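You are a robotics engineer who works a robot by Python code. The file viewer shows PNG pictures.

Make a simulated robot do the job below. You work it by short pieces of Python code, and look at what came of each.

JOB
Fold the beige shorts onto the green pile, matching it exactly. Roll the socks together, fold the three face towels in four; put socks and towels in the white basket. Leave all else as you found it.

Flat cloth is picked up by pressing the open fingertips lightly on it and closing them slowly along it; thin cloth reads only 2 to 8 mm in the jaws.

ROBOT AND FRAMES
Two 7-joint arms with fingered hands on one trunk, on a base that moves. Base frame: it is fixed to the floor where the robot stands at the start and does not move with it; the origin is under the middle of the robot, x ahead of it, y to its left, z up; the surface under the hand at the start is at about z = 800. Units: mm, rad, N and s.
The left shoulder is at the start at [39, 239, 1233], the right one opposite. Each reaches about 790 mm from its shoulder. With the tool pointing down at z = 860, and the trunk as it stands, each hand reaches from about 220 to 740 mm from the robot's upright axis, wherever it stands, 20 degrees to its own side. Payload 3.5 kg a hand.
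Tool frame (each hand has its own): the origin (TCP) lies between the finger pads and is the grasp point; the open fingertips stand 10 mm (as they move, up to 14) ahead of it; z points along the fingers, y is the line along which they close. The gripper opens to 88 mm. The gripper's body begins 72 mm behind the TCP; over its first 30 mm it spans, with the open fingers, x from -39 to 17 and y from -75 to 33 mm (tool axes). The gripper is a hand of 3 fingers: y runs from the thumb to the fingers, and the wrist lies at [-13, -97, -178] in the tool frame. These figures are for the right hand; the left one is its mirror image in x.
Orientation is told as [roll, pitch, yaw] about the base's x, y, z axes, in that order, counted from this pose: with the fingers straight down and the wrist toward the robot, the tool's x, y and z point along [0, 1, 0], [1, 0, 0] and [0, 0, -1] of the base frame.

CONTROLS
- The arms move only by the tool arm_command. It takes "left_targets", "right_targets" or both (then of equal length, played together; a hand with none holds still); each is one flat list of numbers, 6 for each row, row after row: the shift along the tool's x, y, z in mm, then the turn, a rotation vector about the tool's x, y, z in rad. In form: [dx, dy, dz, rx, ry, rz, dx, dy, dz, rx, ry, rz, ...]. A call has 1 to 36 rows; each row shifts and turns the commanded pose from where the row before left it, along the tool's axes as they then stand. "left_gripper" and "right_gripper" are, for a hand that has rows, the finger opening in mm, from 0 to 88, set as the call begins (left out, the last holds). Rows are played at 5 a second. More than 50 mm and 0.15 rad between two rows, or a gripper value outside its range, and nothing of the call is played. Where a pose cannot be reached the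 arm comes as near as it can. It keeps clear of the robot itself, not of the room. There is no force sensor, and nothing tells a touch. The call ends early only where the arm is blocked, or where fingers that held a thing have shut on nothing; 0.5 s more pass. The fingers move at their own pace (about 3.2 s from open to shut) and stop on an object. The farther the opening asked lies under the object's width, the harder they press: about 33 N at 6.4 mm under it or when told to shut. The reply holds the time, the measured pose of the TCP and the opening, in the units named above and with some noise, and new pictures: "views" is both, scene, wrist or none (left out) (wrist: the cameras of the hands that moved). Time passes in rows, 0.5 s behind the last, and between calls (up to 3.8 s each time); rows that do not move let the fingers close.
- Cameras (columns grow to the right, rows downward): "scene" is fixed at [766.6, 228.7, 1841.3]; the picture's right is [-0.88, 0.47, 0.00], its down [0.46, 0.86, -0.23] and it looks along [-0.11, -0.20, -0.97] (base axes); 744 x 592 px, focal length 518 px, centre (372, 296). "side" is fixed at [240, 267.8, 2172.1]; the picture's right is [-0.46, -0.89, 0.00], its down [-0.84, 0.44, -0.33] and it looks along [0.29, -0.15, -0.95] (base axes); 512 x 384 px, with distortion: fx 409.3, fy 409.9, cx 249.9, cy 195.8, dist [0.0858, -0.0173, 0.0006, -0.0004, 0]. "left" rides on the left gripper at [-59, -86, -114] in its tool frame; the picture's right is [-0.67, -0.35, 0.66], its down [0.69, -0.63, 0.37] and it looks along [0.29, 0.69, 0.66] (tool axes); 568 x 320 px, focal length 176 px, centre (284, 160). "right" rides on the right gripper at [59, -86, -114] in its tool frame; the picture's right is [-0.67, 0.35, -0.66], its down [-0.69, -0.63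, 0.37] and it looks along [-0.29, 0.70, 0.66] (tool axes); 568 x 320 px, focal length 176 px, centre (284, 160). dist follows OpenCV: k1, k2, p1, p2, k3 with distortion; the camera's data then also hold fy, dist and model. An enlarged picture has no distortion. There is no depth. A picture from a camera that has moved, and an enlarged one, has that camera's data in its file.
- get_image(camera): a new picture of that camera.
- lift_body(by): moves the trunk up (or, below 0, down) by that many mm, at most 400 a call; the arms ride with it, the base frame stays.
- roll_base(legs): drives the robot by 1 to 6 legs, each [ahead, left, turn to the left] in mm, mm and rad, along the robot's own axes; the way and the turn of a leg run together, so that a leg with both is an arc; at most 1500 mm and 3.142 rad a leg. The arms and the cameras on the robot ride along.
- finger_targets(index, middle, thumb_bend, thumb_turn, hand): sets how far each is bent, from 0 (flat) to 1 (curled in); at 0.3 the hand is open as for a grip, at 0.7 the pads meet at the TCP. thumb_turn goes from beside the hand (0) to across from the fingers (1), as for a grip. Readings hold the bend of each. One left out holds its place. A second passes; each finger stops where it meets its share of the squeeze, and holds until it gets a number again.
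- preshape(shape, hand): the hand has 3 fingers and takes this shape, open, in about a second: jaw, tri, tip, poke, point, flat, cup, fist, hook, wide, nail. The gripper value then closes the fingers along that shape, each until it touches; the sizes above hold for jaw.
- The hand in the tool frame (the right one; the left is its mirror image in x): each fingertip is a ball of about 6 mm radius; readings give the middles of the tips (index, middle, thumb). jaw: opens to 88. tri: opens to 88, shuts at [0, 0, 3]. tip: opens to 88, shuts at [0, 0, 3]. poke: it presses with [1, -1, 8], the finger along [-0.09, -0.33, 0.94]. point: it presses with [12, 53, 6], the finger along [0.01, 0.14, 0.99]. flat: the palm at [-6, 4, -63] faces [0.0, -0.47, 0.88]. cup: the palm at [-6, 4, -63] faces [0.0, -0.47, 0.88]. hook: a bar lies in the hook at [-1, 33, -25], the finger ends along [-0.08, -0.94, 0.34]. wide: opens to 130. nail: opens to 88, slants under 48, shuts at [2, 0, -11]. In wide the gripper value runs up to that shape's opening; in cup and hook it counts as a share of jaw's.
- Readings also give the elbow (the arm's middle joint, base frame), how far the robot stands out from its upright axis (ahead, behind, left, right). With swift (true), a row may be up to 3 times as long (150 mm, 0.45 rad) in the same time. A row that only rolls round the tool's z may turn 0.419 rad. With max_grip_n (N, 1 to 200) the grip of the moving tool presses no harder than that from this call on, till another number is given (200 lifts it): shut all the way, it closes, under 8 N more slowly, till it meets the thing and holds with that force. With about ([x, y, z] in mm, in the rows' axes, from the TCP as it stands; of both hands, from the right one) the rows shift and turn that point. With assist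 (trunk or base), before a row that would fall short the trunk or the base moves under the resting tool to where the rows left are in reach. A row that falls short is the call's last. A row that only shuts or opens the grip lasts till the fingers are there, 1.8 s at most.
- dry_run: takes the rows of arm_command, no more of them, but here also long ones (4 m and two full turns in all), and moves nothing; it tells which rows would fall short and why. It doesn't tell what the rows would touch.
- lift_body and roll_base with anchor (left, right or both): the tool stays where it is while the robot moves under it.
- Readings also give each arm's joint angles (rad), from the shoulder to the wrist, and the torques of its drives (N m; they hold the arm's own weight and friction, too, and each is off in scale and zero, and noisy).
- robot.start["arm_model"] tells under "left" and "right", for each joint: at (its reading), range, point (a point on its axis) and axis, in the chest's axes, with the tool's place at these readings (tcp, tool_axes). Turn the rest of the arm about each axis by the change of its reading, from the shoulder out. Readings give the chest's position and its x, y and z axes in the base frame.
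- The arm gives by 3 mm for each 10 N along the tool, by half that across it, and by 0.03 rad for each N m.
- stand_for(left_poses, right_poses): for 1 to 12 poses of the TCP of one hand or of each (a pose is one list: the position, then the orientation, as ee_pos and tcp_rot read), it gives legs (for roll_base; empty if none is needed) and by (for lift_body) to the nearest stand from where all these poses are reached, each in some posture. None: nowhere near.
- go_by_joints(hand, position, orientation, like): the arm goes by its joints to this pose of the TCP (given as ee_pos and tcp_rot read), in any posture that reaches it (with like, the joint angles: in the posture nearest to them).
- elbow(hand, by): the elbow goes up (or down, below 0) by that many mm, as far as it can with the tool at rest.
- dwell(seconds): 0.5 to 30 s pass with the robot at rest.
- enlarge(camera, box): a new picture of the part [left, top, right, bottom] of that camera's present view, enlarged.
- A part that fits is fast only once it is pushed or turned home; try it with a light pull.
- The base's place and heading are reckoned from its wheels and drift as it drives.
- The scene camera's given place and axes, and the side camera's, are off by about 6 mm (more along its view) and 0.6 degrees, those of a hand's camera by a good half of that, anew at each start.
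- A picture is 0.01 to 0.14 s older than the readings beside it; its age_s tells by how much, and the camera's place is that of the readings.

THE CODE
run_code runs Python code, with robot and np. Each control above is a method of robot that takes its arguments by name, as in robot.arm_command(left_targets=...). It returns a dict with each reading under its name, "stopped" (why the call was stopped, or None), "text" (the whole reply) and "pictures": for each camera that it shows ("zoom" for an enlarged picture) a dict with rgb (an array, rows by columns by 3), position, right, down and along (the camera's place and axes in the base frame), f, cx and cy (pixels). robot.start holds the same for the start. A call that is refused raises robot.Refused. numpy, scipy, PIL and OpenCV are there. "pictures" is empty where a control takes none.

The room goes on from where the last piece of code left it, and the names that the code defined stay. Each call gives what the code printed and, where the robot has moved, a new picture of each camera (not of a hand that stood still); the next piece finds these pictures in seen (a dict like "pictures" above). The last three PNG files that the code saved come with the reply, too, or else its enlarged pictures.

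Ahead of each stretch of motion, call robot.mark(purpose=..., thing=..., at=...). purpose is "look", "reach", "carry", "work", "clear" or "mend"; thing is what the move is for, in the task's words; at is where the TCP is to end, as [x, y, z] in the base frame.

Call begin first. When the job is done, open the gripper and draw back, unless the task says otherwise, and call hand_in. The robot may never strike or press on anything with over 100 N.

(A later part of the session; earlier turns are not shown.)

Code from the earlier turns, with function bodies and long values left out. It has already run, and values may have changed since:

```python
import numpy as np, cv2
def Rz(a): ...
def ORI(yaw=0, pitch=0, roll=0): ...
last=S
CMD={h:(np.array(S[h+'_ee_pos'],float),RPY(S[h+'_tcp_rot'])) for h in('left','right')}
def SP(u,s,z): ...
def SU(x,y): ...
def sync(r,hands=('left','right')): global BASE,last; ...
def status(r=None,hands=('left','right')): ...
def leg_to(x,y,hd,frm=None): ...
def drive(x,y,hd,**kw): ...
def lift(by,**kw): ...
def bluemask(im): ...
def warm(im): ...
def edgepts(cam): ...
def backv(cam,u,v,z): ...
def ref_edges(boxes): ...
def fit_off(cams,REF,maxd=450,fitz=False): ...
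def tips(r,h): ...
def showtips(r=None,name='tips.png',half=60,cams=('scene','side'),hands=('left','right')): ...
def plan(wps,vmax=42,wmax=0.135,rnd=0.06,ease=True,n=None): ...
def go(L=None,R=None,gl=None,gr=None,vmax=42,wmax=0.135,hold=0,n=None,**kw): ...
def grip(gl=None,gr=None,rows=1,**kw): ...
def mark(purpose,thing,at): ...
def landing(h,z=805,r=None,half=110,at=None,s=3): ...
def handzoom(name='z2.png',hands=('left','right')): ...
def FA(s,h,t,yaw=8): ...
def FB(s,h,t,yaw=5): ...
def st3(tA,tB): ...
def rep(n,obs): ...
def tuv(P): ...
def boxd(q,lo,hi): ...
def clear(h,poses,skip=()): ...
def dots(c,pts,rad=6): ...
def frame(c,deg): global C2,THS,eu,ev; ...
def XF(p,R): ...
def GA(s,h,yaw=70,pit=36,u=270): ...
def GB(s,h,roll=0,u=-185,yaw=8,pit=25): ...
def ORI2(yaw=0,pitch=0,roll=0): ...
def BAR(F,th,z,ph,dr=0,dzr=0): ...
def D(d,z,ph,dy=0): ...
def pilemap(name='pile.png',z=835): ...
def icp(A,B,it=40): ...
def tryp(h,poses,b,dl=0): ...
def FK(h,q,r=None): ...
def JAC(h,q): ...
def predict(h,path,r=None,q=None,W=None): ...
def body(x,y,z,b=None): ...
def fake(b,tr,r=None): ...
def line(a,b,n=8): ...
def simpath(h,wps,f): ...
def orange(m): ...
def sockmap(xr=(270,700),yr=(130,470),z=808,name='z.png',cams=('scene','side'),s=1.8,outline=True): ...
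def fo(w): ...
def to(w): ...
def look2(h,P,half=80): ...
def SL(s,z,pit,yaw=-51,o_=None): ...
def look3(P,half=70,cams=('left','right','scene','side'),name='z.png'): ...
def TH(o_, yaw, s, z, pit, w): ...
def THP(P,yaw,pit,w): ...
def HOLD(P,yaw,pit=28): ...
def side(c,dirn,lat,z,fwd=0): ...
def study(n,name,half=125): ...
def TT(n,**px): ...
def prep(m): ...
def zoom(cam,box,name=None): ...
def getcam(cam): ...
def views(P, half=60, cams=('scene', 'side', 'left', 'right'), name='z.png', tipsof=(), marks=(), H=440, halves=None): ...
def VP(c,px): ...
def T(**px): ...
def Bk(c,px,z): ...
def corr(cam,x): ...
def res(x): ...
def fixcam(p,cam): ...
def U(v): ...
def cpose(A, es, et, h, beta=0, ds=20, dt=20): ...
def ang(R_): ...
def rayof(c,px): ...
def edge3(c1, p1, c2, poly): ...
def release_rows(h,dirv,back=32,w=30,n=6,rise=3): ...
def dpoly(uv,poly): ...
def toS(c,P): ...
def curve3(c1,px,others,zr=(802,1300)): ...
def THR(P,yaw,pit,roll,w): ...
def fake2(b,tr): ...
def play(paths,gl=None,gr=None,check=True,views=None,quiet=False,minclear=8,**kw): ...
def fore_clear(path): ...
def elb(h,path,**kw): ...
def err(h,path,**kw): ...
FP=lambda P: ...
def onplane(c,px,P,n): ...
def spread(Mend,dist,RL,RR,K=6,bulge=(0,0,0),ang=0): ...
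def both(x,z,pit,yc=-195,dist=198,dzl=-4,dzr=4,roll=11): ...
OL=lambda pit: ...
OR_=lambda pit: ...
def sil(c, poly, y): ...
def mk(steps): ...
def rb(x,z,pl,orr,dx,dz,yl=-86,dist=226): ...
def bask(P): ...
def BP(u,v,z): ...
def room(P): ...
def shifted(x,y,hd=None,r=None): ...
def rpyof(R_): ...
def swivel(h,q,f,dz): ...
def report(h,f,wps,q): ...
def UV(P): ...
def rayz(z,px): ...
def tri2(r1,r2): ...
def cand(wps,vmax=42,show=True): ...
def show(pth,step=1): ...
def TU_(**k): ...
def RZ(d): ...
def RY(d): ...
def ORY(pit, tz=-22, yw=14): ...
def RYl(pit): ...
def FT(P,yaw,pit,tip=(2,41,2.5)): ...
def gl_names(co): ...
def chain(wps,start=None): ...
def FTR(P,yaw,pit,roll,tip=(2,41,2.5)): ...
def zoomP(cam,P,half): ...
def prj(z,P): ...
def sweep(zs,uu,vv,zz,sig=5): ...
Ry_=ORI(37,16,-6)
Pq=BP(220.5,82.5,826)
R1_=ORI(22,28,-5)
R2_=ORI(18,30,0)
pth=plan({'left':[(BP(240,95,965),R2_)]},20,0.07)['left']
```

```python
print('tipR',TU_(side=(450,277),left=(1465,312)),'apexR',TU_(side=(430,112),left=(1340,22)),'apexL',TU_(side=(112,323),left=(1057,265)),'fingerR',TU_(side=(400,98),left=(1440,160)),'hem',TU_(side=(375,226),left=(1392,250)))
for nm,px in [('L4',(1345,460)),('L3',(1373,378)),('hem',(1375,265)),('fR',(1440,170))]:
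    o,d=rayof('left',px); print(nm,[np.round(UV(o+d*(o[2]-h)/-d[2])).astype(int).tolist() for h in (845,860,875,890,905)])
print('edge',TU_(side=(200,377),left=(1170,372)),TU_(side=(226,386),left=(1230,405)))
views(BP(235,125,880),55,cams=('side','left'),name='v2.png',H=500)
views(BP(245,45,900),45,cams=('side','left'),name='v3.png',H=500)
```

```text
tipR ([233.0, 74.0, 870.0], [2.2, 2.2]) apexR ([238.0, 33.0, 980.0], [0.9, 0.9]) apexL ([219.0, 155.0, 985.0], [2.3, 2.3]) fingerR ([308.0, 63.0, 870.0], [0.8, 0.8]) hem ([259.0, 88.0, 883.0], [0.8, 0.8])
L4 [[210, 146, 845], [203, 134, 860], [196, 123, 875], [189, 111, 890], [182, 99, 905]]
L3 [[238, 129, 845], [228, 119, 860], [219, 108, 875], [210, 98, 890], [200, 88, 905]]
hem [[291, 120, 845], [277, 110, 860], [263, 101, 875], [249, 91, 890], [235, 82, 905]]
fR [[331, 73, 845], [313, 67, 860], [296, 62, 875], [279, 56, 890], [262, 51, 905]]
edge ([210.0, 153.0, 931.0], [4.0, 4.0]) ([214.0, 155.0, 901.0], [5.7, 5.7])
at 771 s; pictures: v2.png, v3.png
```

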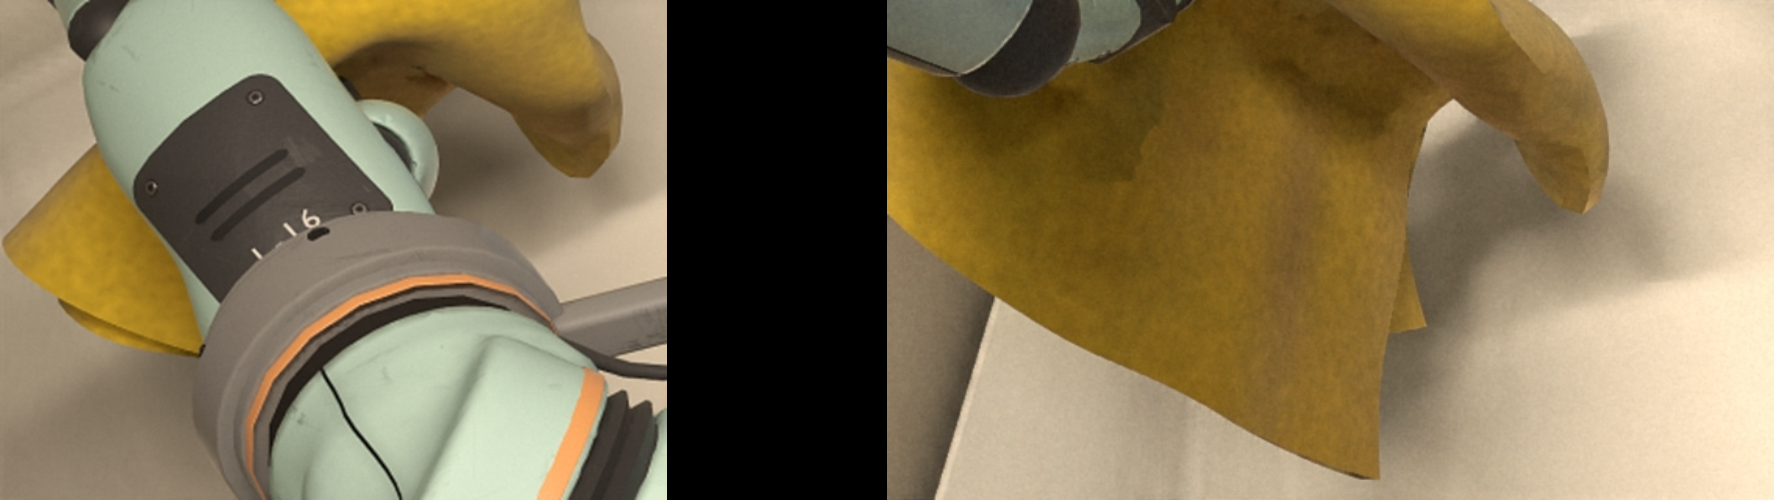

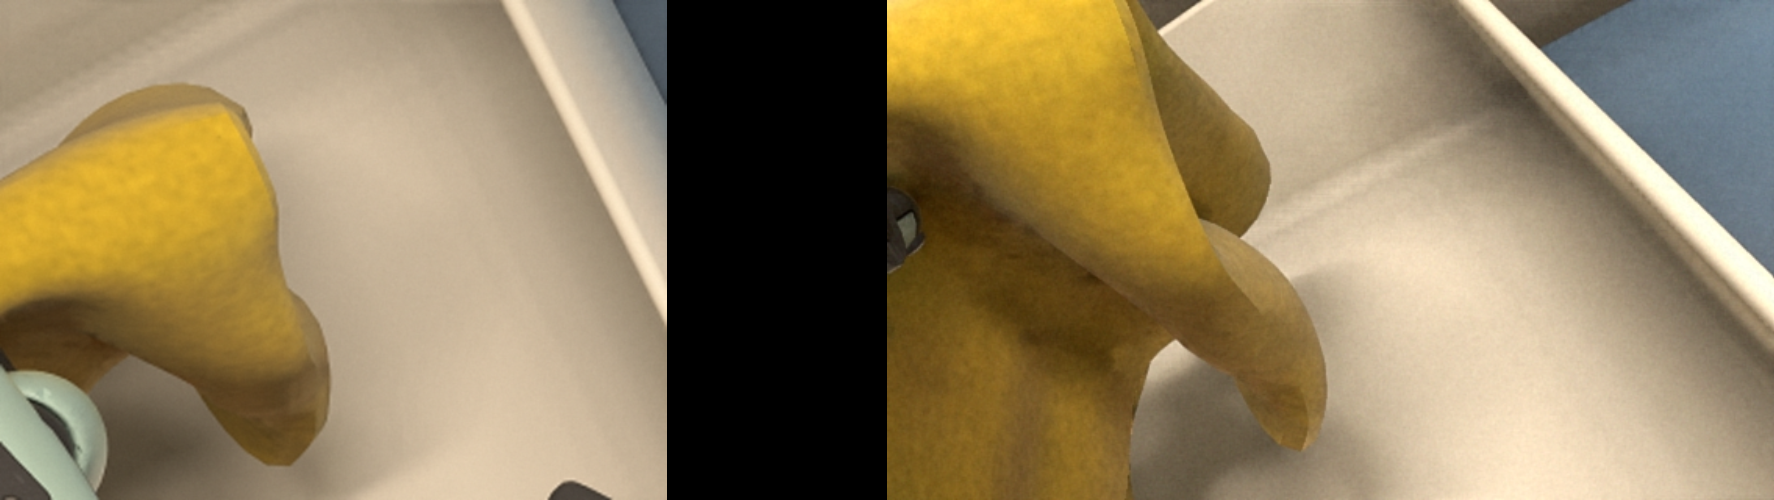

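```python
Ra=ORI(27,47,-3)
pthA=plan({'left':[(BP(297,102,940),Ra)]},16,0.08)['left']
sw=[(BP(290,103,915),ORI(27,46,-3)),(BP(262,106,897),ORI(25,41,-3)),(BP(225,108,876),ORI(20,33,-3)),(BP(192,106,856),ORI(12,26,-2)),(BP(178,104,850),ORI(9,24,0))]
pthB=chain(sw,pthA[-1])
print(len(pthA),elb('left',pthA),err('left',pthA),clear('left',pthA))
print(elb('left',pthA+pthB),err('left',pthA+pthB),clear('left',pthA+pthB))
play({'left':pthA},gl=0,max_grip_n=7)
views(BP(290,100,870),100,cams=('side','left'),name='v1.png',tipsof=('left',),H=500)
```

```text
6 ('elbow end', [446.0, 546.0, 1017.0], 'q', [1.28, 0.81, -0.81, 0.69, -0.1, -0.61, 1.72], 'min clear', [('basket', (61, 5, 'w')), ('wallL', (73, 0, 'elbow'))]) 0.2 (58, 5, 'cam', 'basket')
('elbow end', [359.0, 649.0, 1050.0], 'q', [1.11, 1.26, -1.09, 1.28, 0.74, -0.5, 1.2], 'min clear', [('wallL', (35, 45, 'elbow')), ('basket', (41, 45, 'w'))]) 0.2 (27, 45, 'cam', 'basket')
t 773.1 stopped None base [100.0, 163.1, 0.011] chest [136.2, 163.7, 1090.1]
left [913.9, 632.6, 939.1] err [ 0.7  1.7 -0.9] rpy [ -4.8 -46.8  30.3] w 17.0 elbow [442.0, 549.0, 1016.0] tips [[-5.2, 13.5, 2.9], [9.2, 13.2, 2.1], [-0.5, -9.5, 1.5]]
at 773 s; pictures: scene, left, side, v1.png
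```

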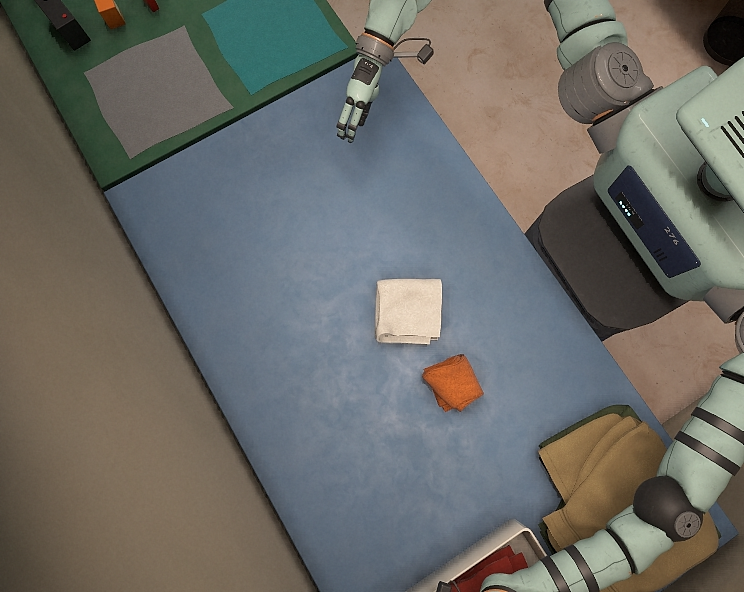

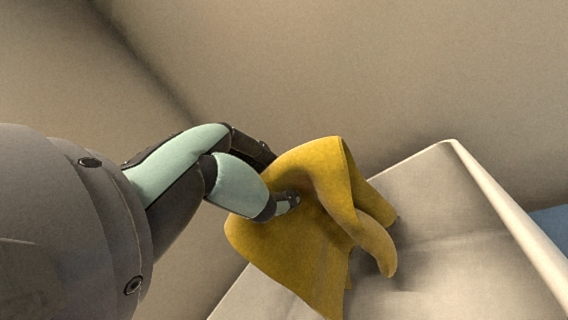

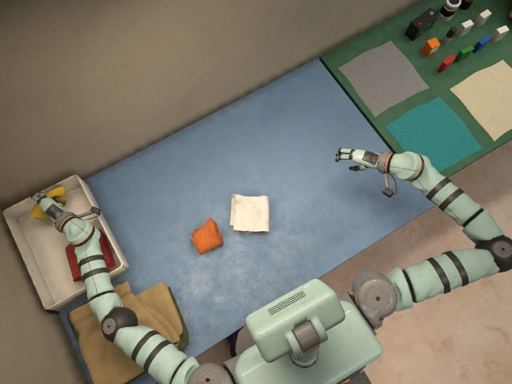

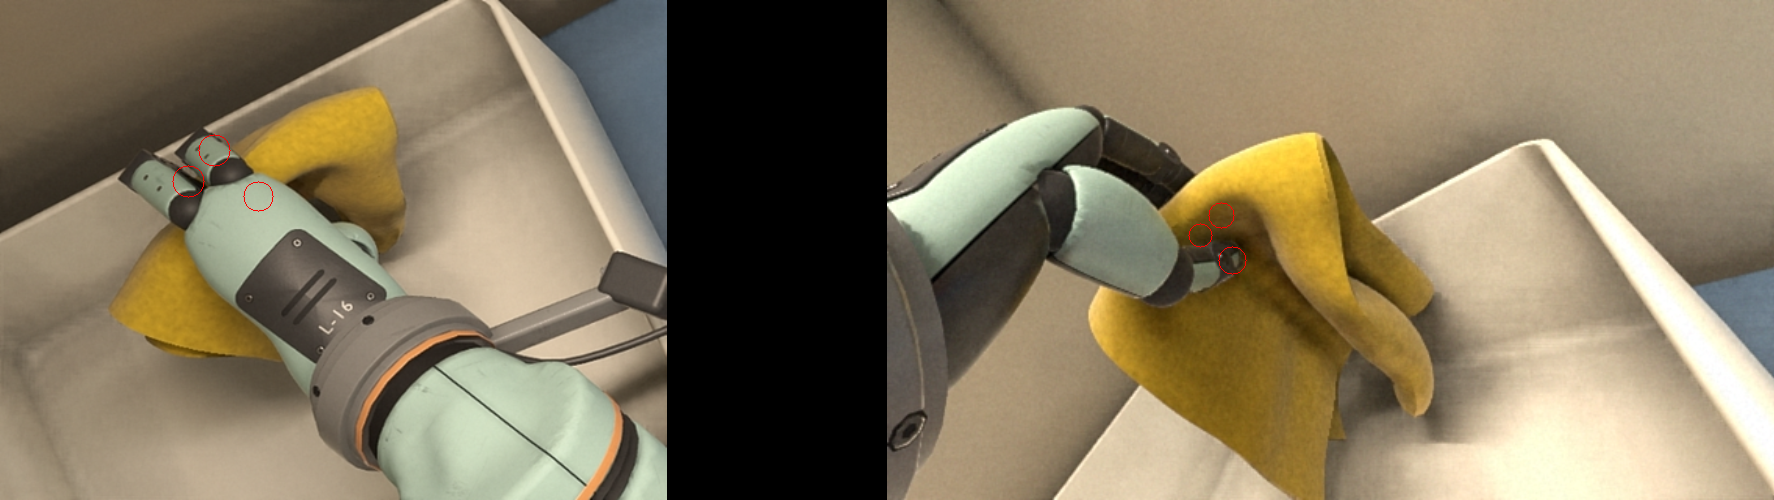

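```python
sw1=[(BP(292,103,918),ORI(27,46,-3)),(BP(268,107,901),ORI(26,43,-3)),(BP(228,112,882),ORI(22,37,-3))]
pth=plan({'left':sw1},12,0.07)['left']
print(len(pth),elb('left',pth),err('left',pth),clear('left',pth))
play({'left':pth},gl=0,max_grip_n=7)
views(BP(255,110,835),100,cams=('side','left'),name='v1.png',tipsof=('left',),H=500)
```

```text
10 ('elbow end', [384.0, 617.0, 1003.0], 'q', [1.04, 1.05, -0.8, 1.13, 0.25, -0.69, 1.58], 'min clear', [('basket', (41, 9, 'w')), ('wallL', (68, 9, 'elbow'))]) 0.2 (25, 8, 'cam', 'basket')
t 775.9 stopped None base [100.0, 163.1, 0.011] chest [135.9, 163.9, 1090.1]
left [843.0, 639.0, 881.4] err [-0.7  2.3 -0.6] rpy [ -3.9 -37.1  24.2] w 12.2 elbow [380.0, 621.0, 1006.0] tips [[-4.9, 11.2, 3.0], [10.3, 11.2, 2.9], [-1.3, -12.0, 2.2]]
at 776 s; pictures: scene, left, side, v1.png
```

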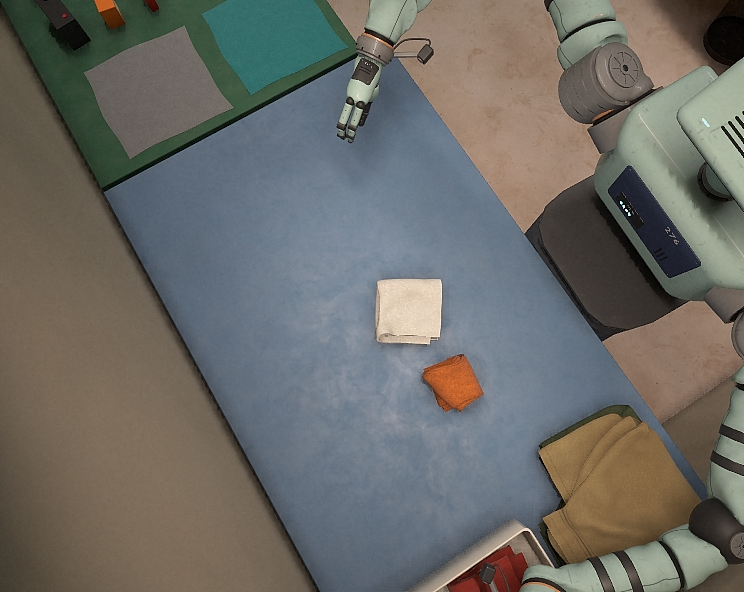

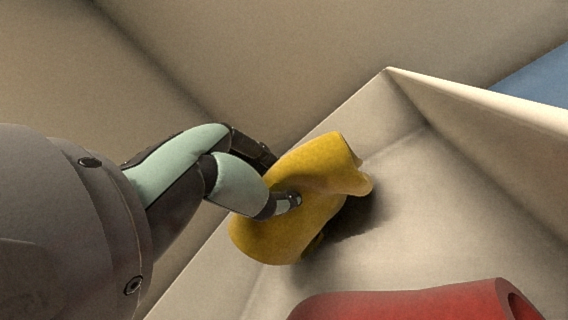

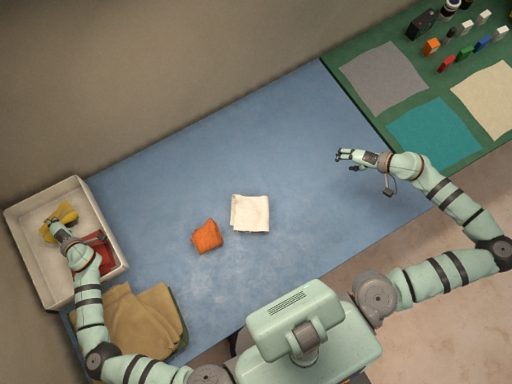

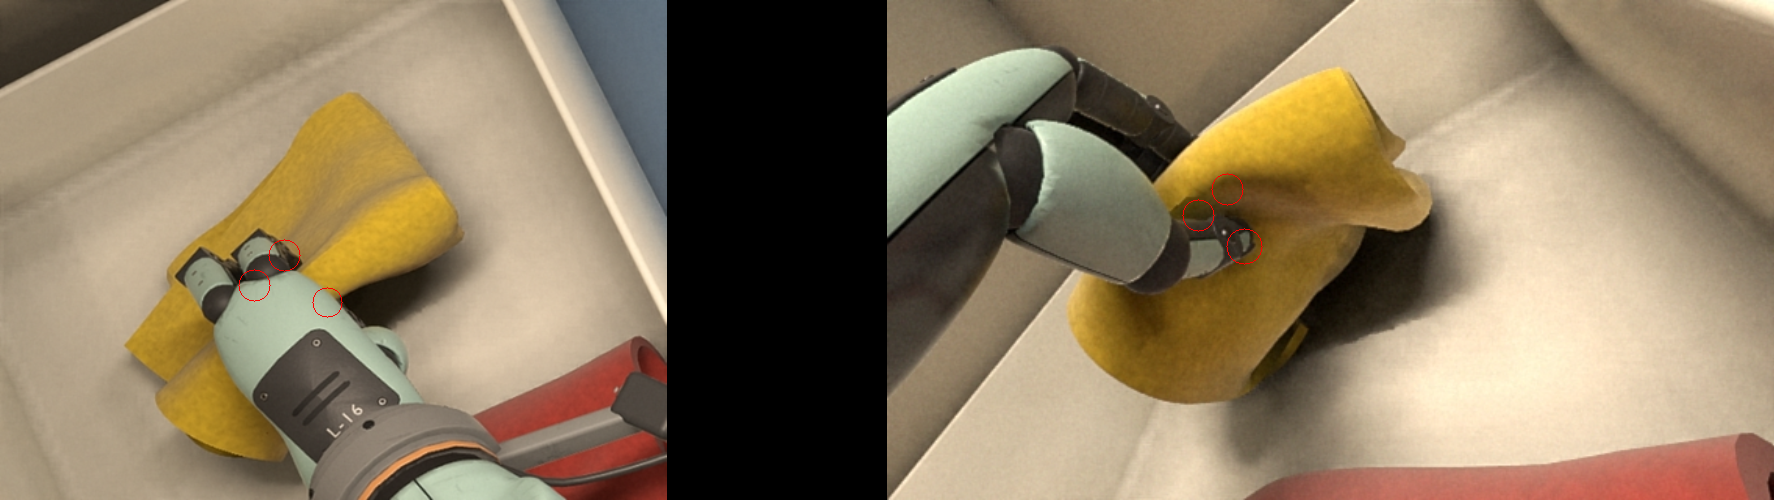

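```python
for nm,px in [('L4',(1305,328)),('belly',(1200,402)),('Rt',(1425,215))]:
    o,d=rayof('left',px); print(nm,[np.round(UV(o+d*(o[2]-h)/-d[2])).astype(int).tolist() for h in (806,820,835,850)])
print('top hem L',UV(Bk('side',(126,345),812)),'R',UV(Bk('side',(350,93),825)),'mid',UV(Bk('side',(168,272),815)))
views(BP(215,150,820),45,cams=('side','left'),name='v2.png',H=500)
views(BP(270,60,825),45,cams=('side','left'),name='v3.png',H=500)
```

```text
L4 [[255, 150, 806], [238, 134, 820], [220, 117, 835], [202, 100, 850]]
belly [[232, 214, 806], [218, 190, 820], [203, 165, 835], [188, 140, 850]]
Rt [[295, 86, 806], [274, 78, 820], [251, 70, 835], [228, 61, 850]]
top hem L [273. 200. 812.] R [318.  81. 825.] mid [291. 174. 815.]
at 776 s; pictures: v2.png, v3.png
```

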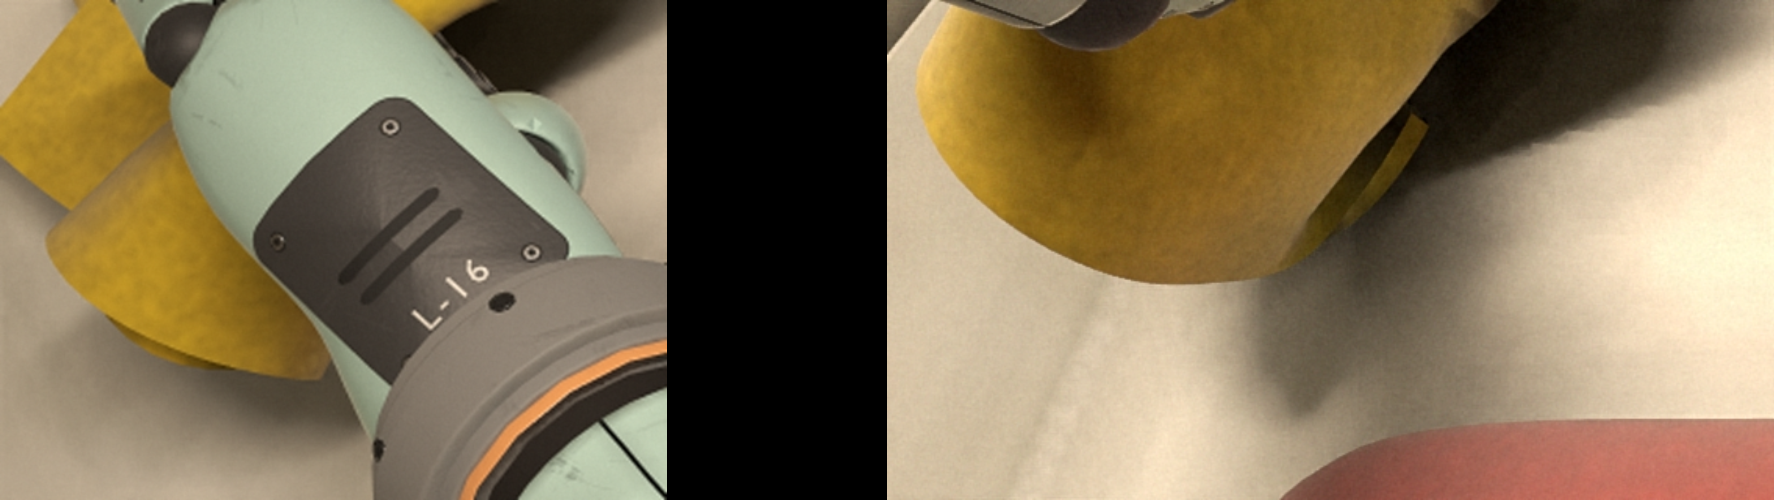

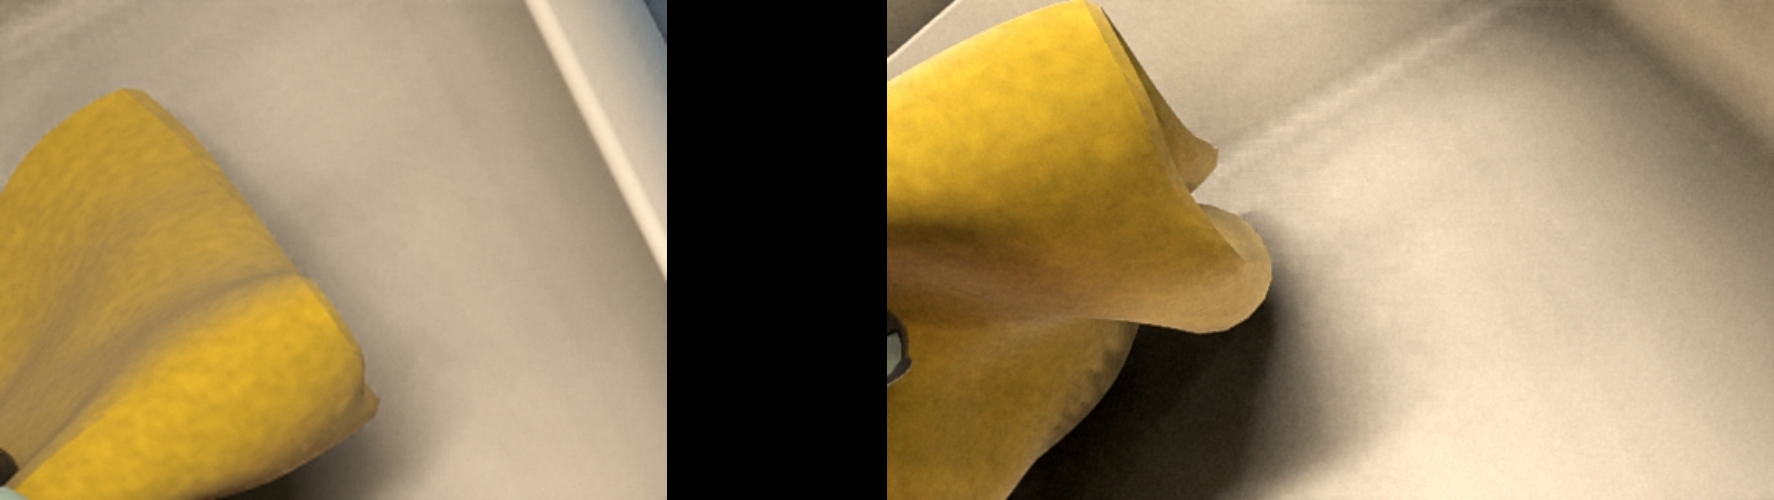

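```python
sw2=[(BP(200,94,872),ORI(21,34,-3)),(BP(168,78,864),ORI(17,29,-3))]
pth=plan({'left':sw2},11,0.07)['left']
print(len(pth),elb('left',pth),err('left',pth),clear('left',pth))
play({'left':pth},gl=0,max_grip_n=7)
views(BP(215,100,835),100,cams=('side','left'),name='v1.png',tipsof=('left',),H=500)
```

```text
9 ('elbow end', [347.0, 651.0, 1020.0], 'q', [0.95, 1.21, -0.84, 1.47, 0.49, -0.81, 1.56], 'min clear', [('wallL', (32, 8, 'elbow')), ('basket', (34, 4, 'w'))]) 0.4 (22, 3, 'cam', 'basket')
t 778.4 stopped None base [100.0, 163.1, 0.011] chest [135.6, 163.9, 1090.4]
left [785.5, 601.6, 862.9] err [-0.4  2.5 -1.1] rpy [ -3.4 -28.9  18.7] w 10.9 elbow [344.0, 653.0, 1023.0] tips [[-4.9, 11.2, 3.0], [9.3, 10.1, 2.7], [-1.3, -12.0, 2.2]]
at 779 s; pictures: scene, left, side, v1.png
```

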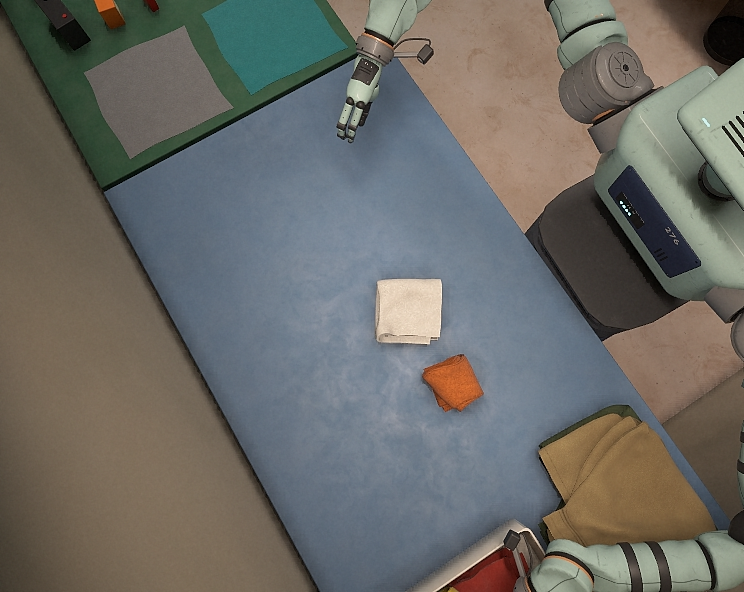

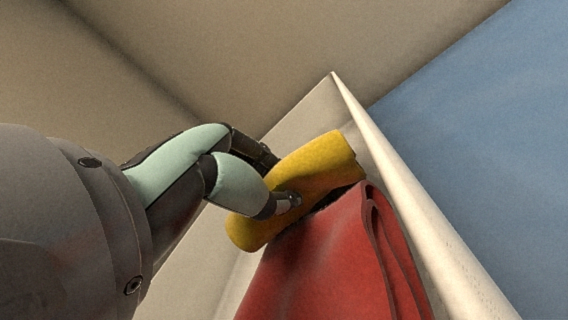

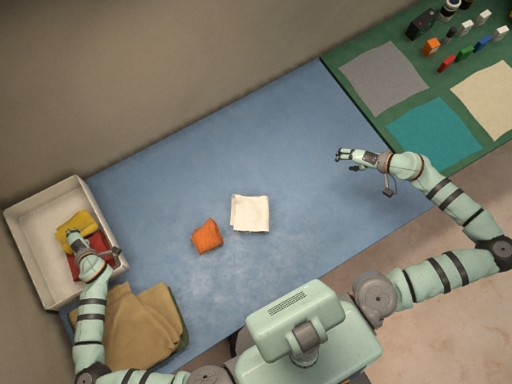

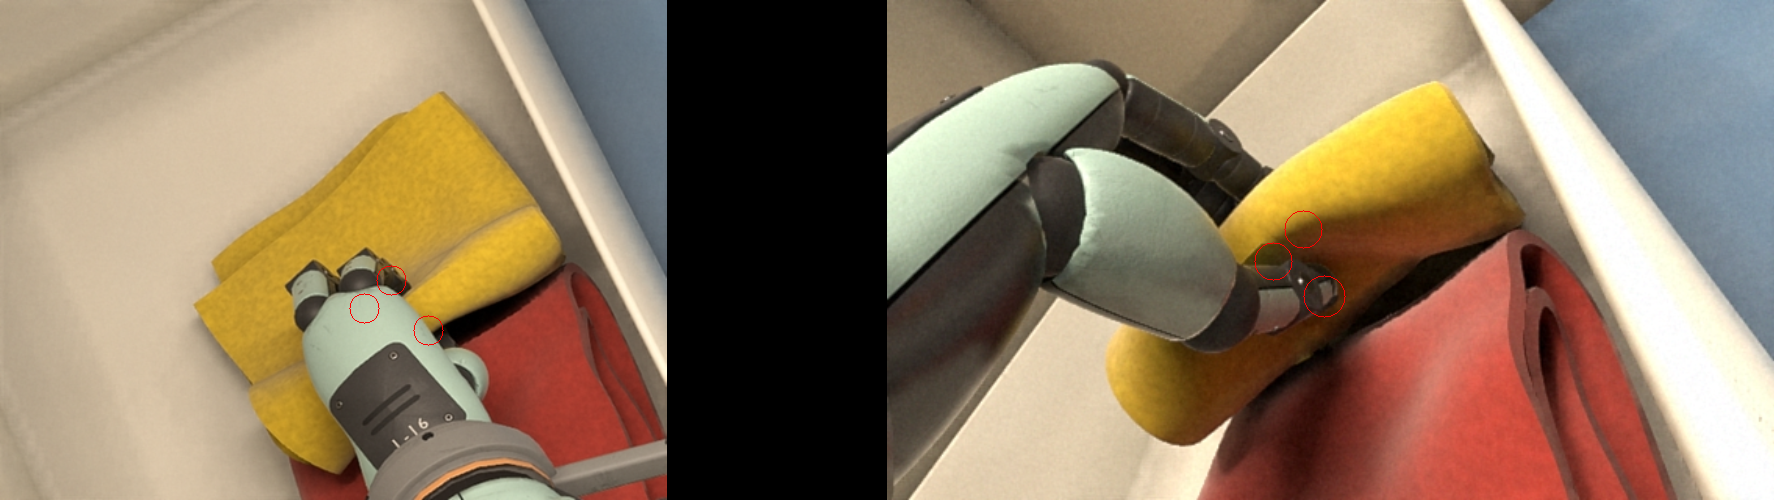

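```python
def FP(P,yaw,pit,roll,w):
    R=ORI(yaw,pit,roll); return (P-R@np.array([2,w/2+6,3.0]),R)
pc_,Rc_=CMD['left']
f0=pc_+Rc_@np.array([2,10.7,3]); print(np.round(UV(f0)))
dirn=RZ(17)[:,0]
rows=[]
N=8
for i in range(1,N+1):
    s=i/N
    w_=10+min(26,5.4*max(0,i-1))
    rows.append(FP(f0-dirn*30*s+np.array([0,0,1.0*s]),17,29-22*s,-3*(1-s),w_))
pe,Re=rows[-1]
rows+=[(pe+np.array([-2,0,10]),Re),(pe+np.array([-2,0,28]),Re),(pe+np.array([4,2,48]),Re)]
print([np.round(UV(p+R@np.array([0,-(min(36,10+5.4*max(0,i))/2+7),2]))).tolist() for i,(p,R) in enumerate(rows)])
print(elb('left',rows),err('left',rows),clear('left',rows))
mark('clear','yellow face towel',rows[-1][0])
play({'left':rows},gl=36,max_grip_n=7)
views(BP(195,95,835),100,cams=('side','left'),name='v1.png',tipsof=('left',),H=500)
```

```text
[178.  83. 866.]
[[154.0, 74.0, 857.0], [146.0, 72.0, 856.0], [137.0, 70.0, 856.0], [127.0, 68.0, 856.0], [118.0, 66.0, 856.0], [110.0, 64.0, 858.0], [106.0, 63.0, 860.0], [102.0, 62.0, 862.0], [100.0, 62.0, 872.0], [100.0, 62.0, 890.0], [106.0, 64.0, 910.0]]
('elbow end', [358.0, 653.0, 1087.0], 'q', [1.23, 1.34, -0.96, 1.48, 1.31, -1.17, 1.2], 'min clear', [('wallL', (28, 5, 'elbow')), ('basket', (47, 0, 'w'))]) 0.2 (32, 0, 'cam', 'basket')
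t 781.4 stopped None base [100.0, 163.1, 0.011] chest [135.8, 163.7, 1090.4]
left [748.1, 590.1, 914.8] err [-0.3  1.5 -0.7] rpy [ 0.1 -6.9 16.9] w 34.7 elbow [355.0, 654.0, 1086.0] tips [[-4.8, 24.2, 2.8], [9.2, 23.9, 4.0], [0.0, -25.4, 3.4]]
at 781 s; pictures: scene, left, side, v1.png
```

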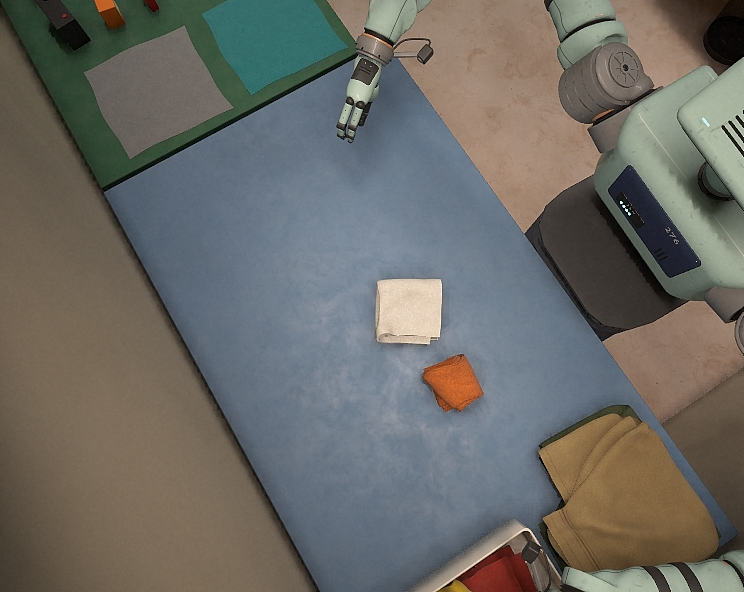

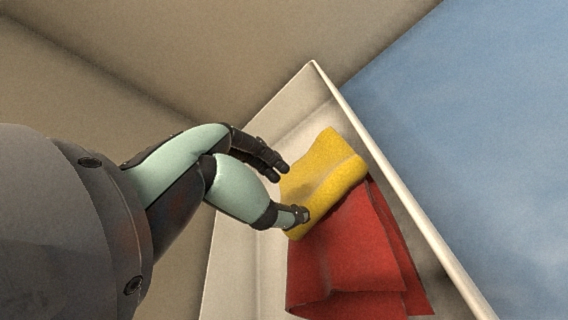

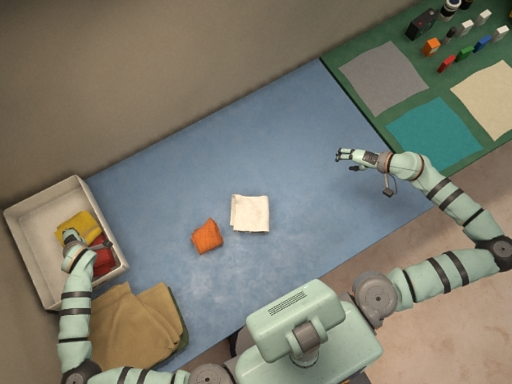

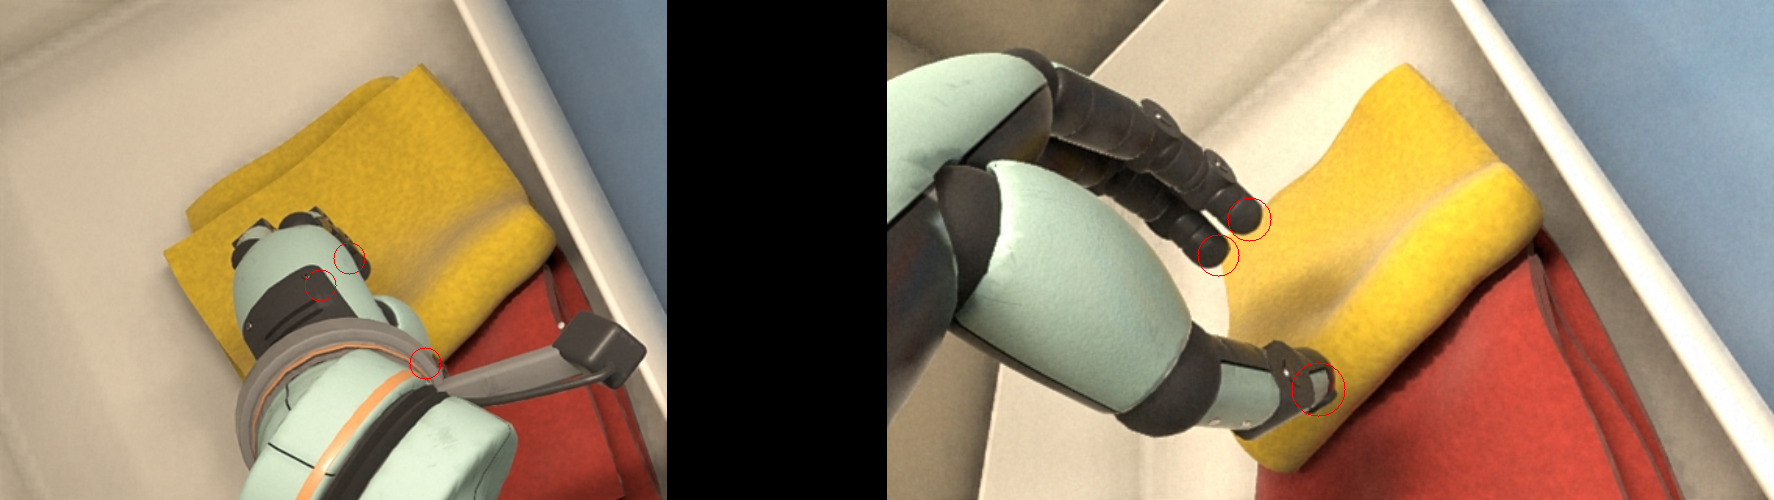

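```python
print([np.round(UV(Bk('side',px,z_))[:2]).tolist() for px,z_ in [((165,252),820),((187,210),810),((390,77),815),((422,65),828),((556,243),850),((500,190),838),((445,360),850)]])
print(TU_(side=(422,65),left=(1408,64)),TU_(side=(556,243),left=(1542,215)))
def CP(P,yaw,pit,roll=0):   # closed tips at P
    R=ORI(yaw,pit,roll); return (P-R@np.array([1,0,3.0]),R)
A1=CP(BP(206,96,880),14,16); A2=CP(BP(210,98,828),14,18); A3=CP(BP(262,102,828),14,29,-4); A4=CP(BP(250,100,885),14,26,-4)
pth=chain([A1,A2,A3,A4])
print(elb('left',pth),err('left',pth),clear('left',pth)); show(pth,6)
for P_,R_ in (A2,A3):
    print([np.round(UV(P_+R_@np.array(t))).tolist() for t in [(0,-7,3),(0,6,3),(0,-25,-20),(0,-44,-50),(0,-57,-75)]])
```

```text
[[236.0, 157.0], [253.0, 146.0], [260.0, 51.0], [252.0, 35.0], [147.0, 15.0], [183.0, 28.0], [126.0, 72.0]]
([240.0, 31.0, 853.0], [1.0, 1.0]) ([134.0, 11.0, 880.0], [1.6, 1.6])
('elbow end', [415.0, 596.0, 1036.0], 'q', [1.24, 1.02, -0.94, 0.87, 0.95, -0.53, 0.87], 'min clear', [('basket', (29, 23, 'fore2')), ('wallL', (34, 0, 'elbow'))]) 0.3 (1, 23, 'cam', 'basket')
0 [139, 73, 911] q [1.21, 1.31, -0.94, 1.44, 1.28, -1.14, 1.17] elb [362, 650, 1080] wr [19, 58, 1074] [57, 67, 1035] []
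6 [196, 92, 887] q [1.21, 1.16, -0.94, 1.15, 1.13, -0.87, 0.95] elb [390, 625, 1053] wr [56, 78, 1034] [99, 86, 1000] []
12 [208, 96, 850] q [1.17, 1.08, -0.95, 1.04, 1.02, -0.72, 0.93] elb [397, 614, 1032] wr [63, 82, 992] [107, 90, 959] []
18 [229, 98, 831] q [1.16, 1.0, -0.94, 0.9, 0.88, -0.54, 0.92] elb [407, 597, 1014] wr [71, 85, 959] [118, 93, 930] []
24 [259, 101, 838] q [1.21, 0.89, -0.94, 0.67, 0.81, -0.33, 0.85] elb [427, 570, 1009] wr [88, 90, 947] [138, 97, 924] []
30 [250, 99, 881] q [1.23, 1.0, -0.94, 0.85, 0.93, -0.51, 0.87] elb [416, 593, 1032] wr [83, 89, 996] [132, 97, 971] []
31 [249, 99, 888] q [1.24, 1.02, -0.94, 0.87, 0.95, -0.53, 0.87] elb [415, 596, 1036] wr [83, 89, 1004] [131, 96, 979] []
[[204.0, 96.0, 826.0], [216.0, 98.0, 830.0], [180.0, 91.0, 842.0], [153.0, 86.0, 865.0], [133.0, 83.0, 885.0]]
[[256.0, 100.0, 825.0], [267.0, 102.0, 831.0], [230.0, 96.0, 836.0], [199.0, 91.0, 853.0], [175.0, 88.0, 869.0]]
at 781 s; pictures: none, as the robot has not moved
```

```python
def TP(P,yaw,pit,roll=0):   # thumb ball of the shut hand at P
    R=ORI(yaw,pit,roll); return (P-R@np.array([0,-7.5,3.0]),R)
B0=TP(BP(180,88,905),14,8); B1=TP(BP(212,94,868),12,11,-2); B2=TP(BP(214,95,823.5),12,11,-3); B3=TP(BP(257,110,823.5),9,28,-9)
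pa=plan({'left':[B0,B1,B2]},15,0.08)['left']
pb=line(B2,B3)
print(len(pa),len(pb),elb('left',pa+pb),err('left',pa+pb),clear('left',pa+pb))
mark('mend','yellow face towel (slide it off the red one)',B3[0])
play({'left':pa},gl=2,max_grip_n=7)
print(np.round([UV(t) for t in tips(last,'left')],1))
views(BP(195,95,835),100,cams=('side','left'),name='v1.png',tipsof=('left',),H=500)
```

```text
12 8 ('elbow end', [451.0, 531.0, 1009.0], 'q', [1.26, 0.73, -0.54, 0.26, 1.82, -0.38, -0.54], 'min clear', [('basket', (28, 19, 'fore2')), ('wallL', (32, 0, 'elbow'))]) 0.3 (26, 17, 'cam', 'basket')
t 784.3 stopped None base [100.0, 163.1, 0.011] chest [135.2, 163.5, 1090.5]
left [837.6, 622.4, 828.9] err [0.2 1.9 1. ] rpy [ -3.3 -11.   12.7] w 0.3 elbow [421.0, 583.0, 1024.0] tips [[-5.5, 6.7, 4.7], [8.9, 6.7, 2.8], [-0.1, -6.4, 3.6]]
[[229.  94. 826.]
 [227. 108. 827.]
 [216.  97. 824.]]
at 784 s; pictures: scene, left, side, v1.png
```

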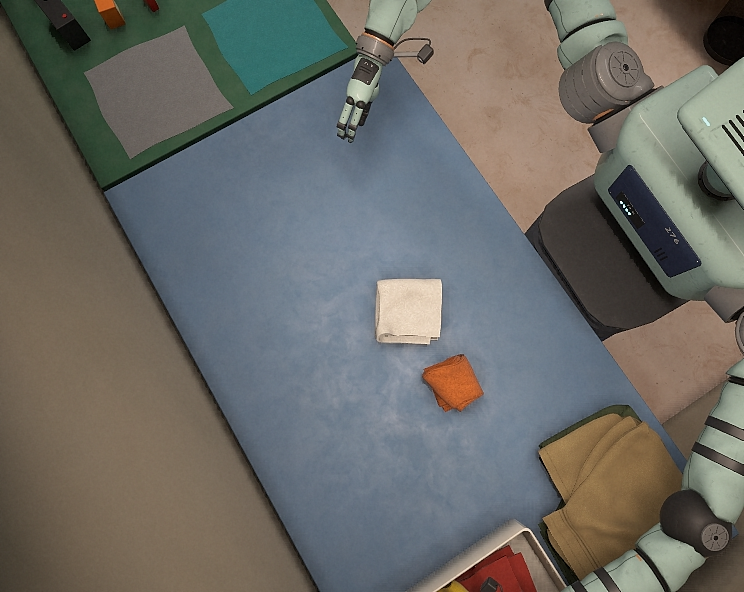

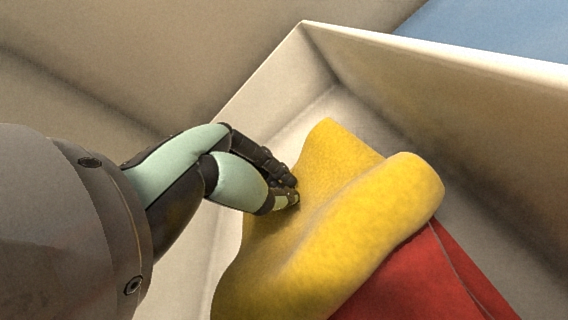

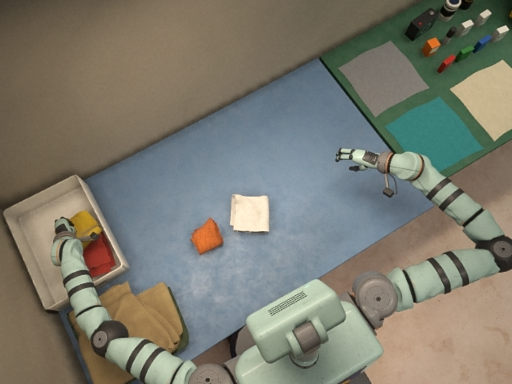

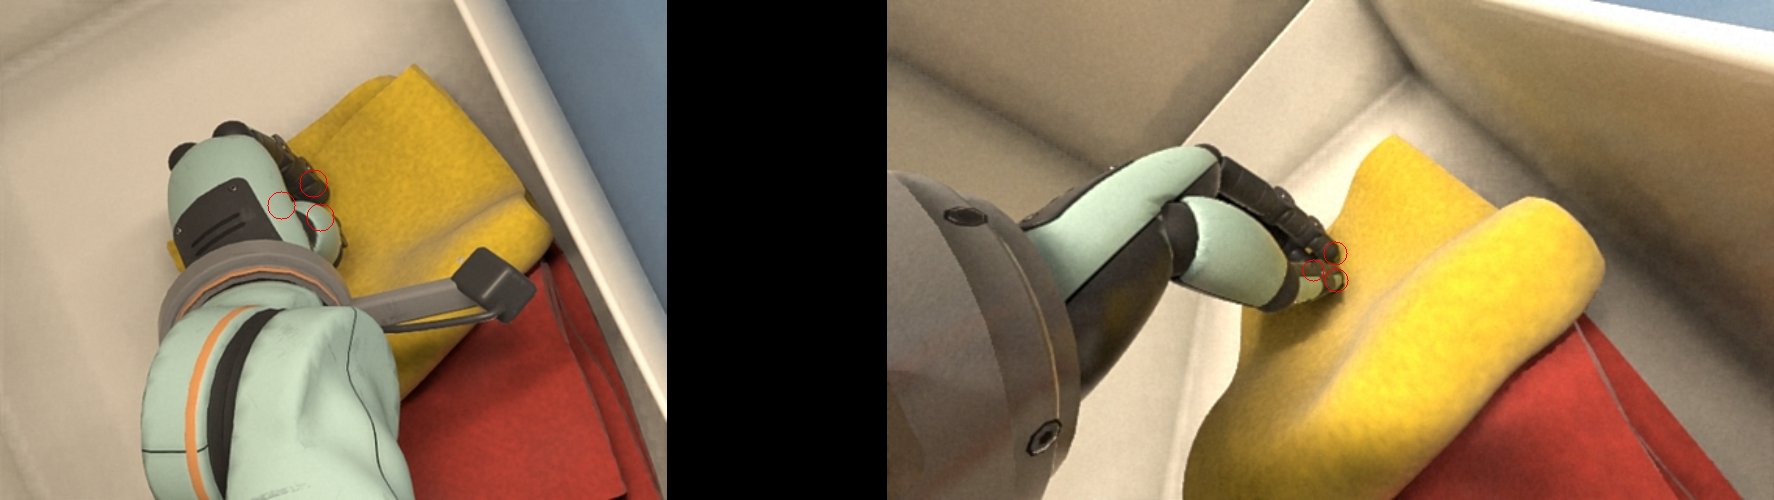

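```python
for yw,pt,rl,vv_ in [(14,30,-8,106),(17,30,-10,108),(18,33,-14,108),(20,30,-12,110)]:
    B3=TP(BP(257,vv_,823.5),yw,pt,rl); pb=line(B2,B3)
    e=elb('left',pb); print(yw,pt,rl,e[1],e[3],e[-1],err('left',pb),clear('left',pb))
```

```text
14 30 -8 [431.0, 559.0, 1000.0] [1.2, 0.84, -0.87, 0.55, 1.04, -0.23, 0.55] [('basket', (22, 7, 'fore2')), ('pile', (63, 7, 'fore2'))] 0.3 (10, 7, 'cam', 'basket')
17 30 -10 [429.0, 559.0, 997.0] [1.18, 0.83, -0.83, 0.57, 0.82, -0.26, 0.8] [('basket', (21, 7, 'fore2')), ('pile', (61, 7, 'fore2'))] 0.0 (9, 7, 'cam', 'basket')
18 33 -14 [421.0, 562.0, 983.0] [1.12, 0.82, -0.69, 0.61, 0.57, -0.23, 0.98] [('basket', (7, 7, 'fore2')), ('pile', (47, 7, 'fore2'))] 0.1 (8, 7, 'cam', 'basket')
20 30 -12 [428.0, 559.0, 994.0] [1.17, 0.83, -0.79, 0.59, 0.66, -0.3, 1.0] [('basket', (19, 7, 'fore2')), ('pile', (59, 7, 'fore2'))] 0.0 (9, 7, 'cam', 'basket')
at 784 s; pictures: none, as the robot has not moved
```

```python
B3=TP(BP(256,109,823.5),18,28,-12); pb=line(B2,B3)
B4=(B3[0]+np.array([-8,-3,30]),ORI(18,26,-10)); B5=(BP(205,85,925),ORI(14,18,-4))
pc2=plan({'left':[B4,B5]},22,0.1)['left'] if False else line(B3,B4)[1::2]+line(B4,B5)[2::3]
pp=pb+[B3]+pc2
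e=elb('left',pp); print(len(pp),e[1],e[3],e[-1],err('left',pp),clear('left',pp), np.round(predict('left',pb)[-1][0],2))
if clear('left',pp)[0]>=10 and err('left',pp)<1 and predict('left',pb)[-1][0][3]>0.4:
    play({'left':pp},gl=2,max_grip_n=7)
    views(BP(195,95,835),140,cams=('side','left'),name='v1.png',tipsof=('left',),H=500)
```

```text
15 [394.0, 618.0, 1042.0] [1.18, 1.11, -0.8, 1.08, 1.07, -0.79, 0.92] [('basket', (26, 8, 'fore2')), ('pile', (66, 7, 'fore2'))] 0.3 (15, 7, 'cam', 'basket') [ 1.2   0.84 -0.86  0.54  1.   -0.28  0.69]
t 788.0 stopped None base [100.0, 163.1, 0.011] chest [136.2, 164.0, 1090.3]
left [833.8, 616.7, 907.2] err [-0.1  1.6 -1.4] rpy [ -5.6 -19.8  17.1] w 1.4 elbow [391.0, 622.0, 1047.0] tips [[-4.9, 5.5, 2.9], [10.1, 6.8, 3.3], [-0.1, -6.4, 3.6]]
at 788 s; pictures: scene, left, side, v1.png
```

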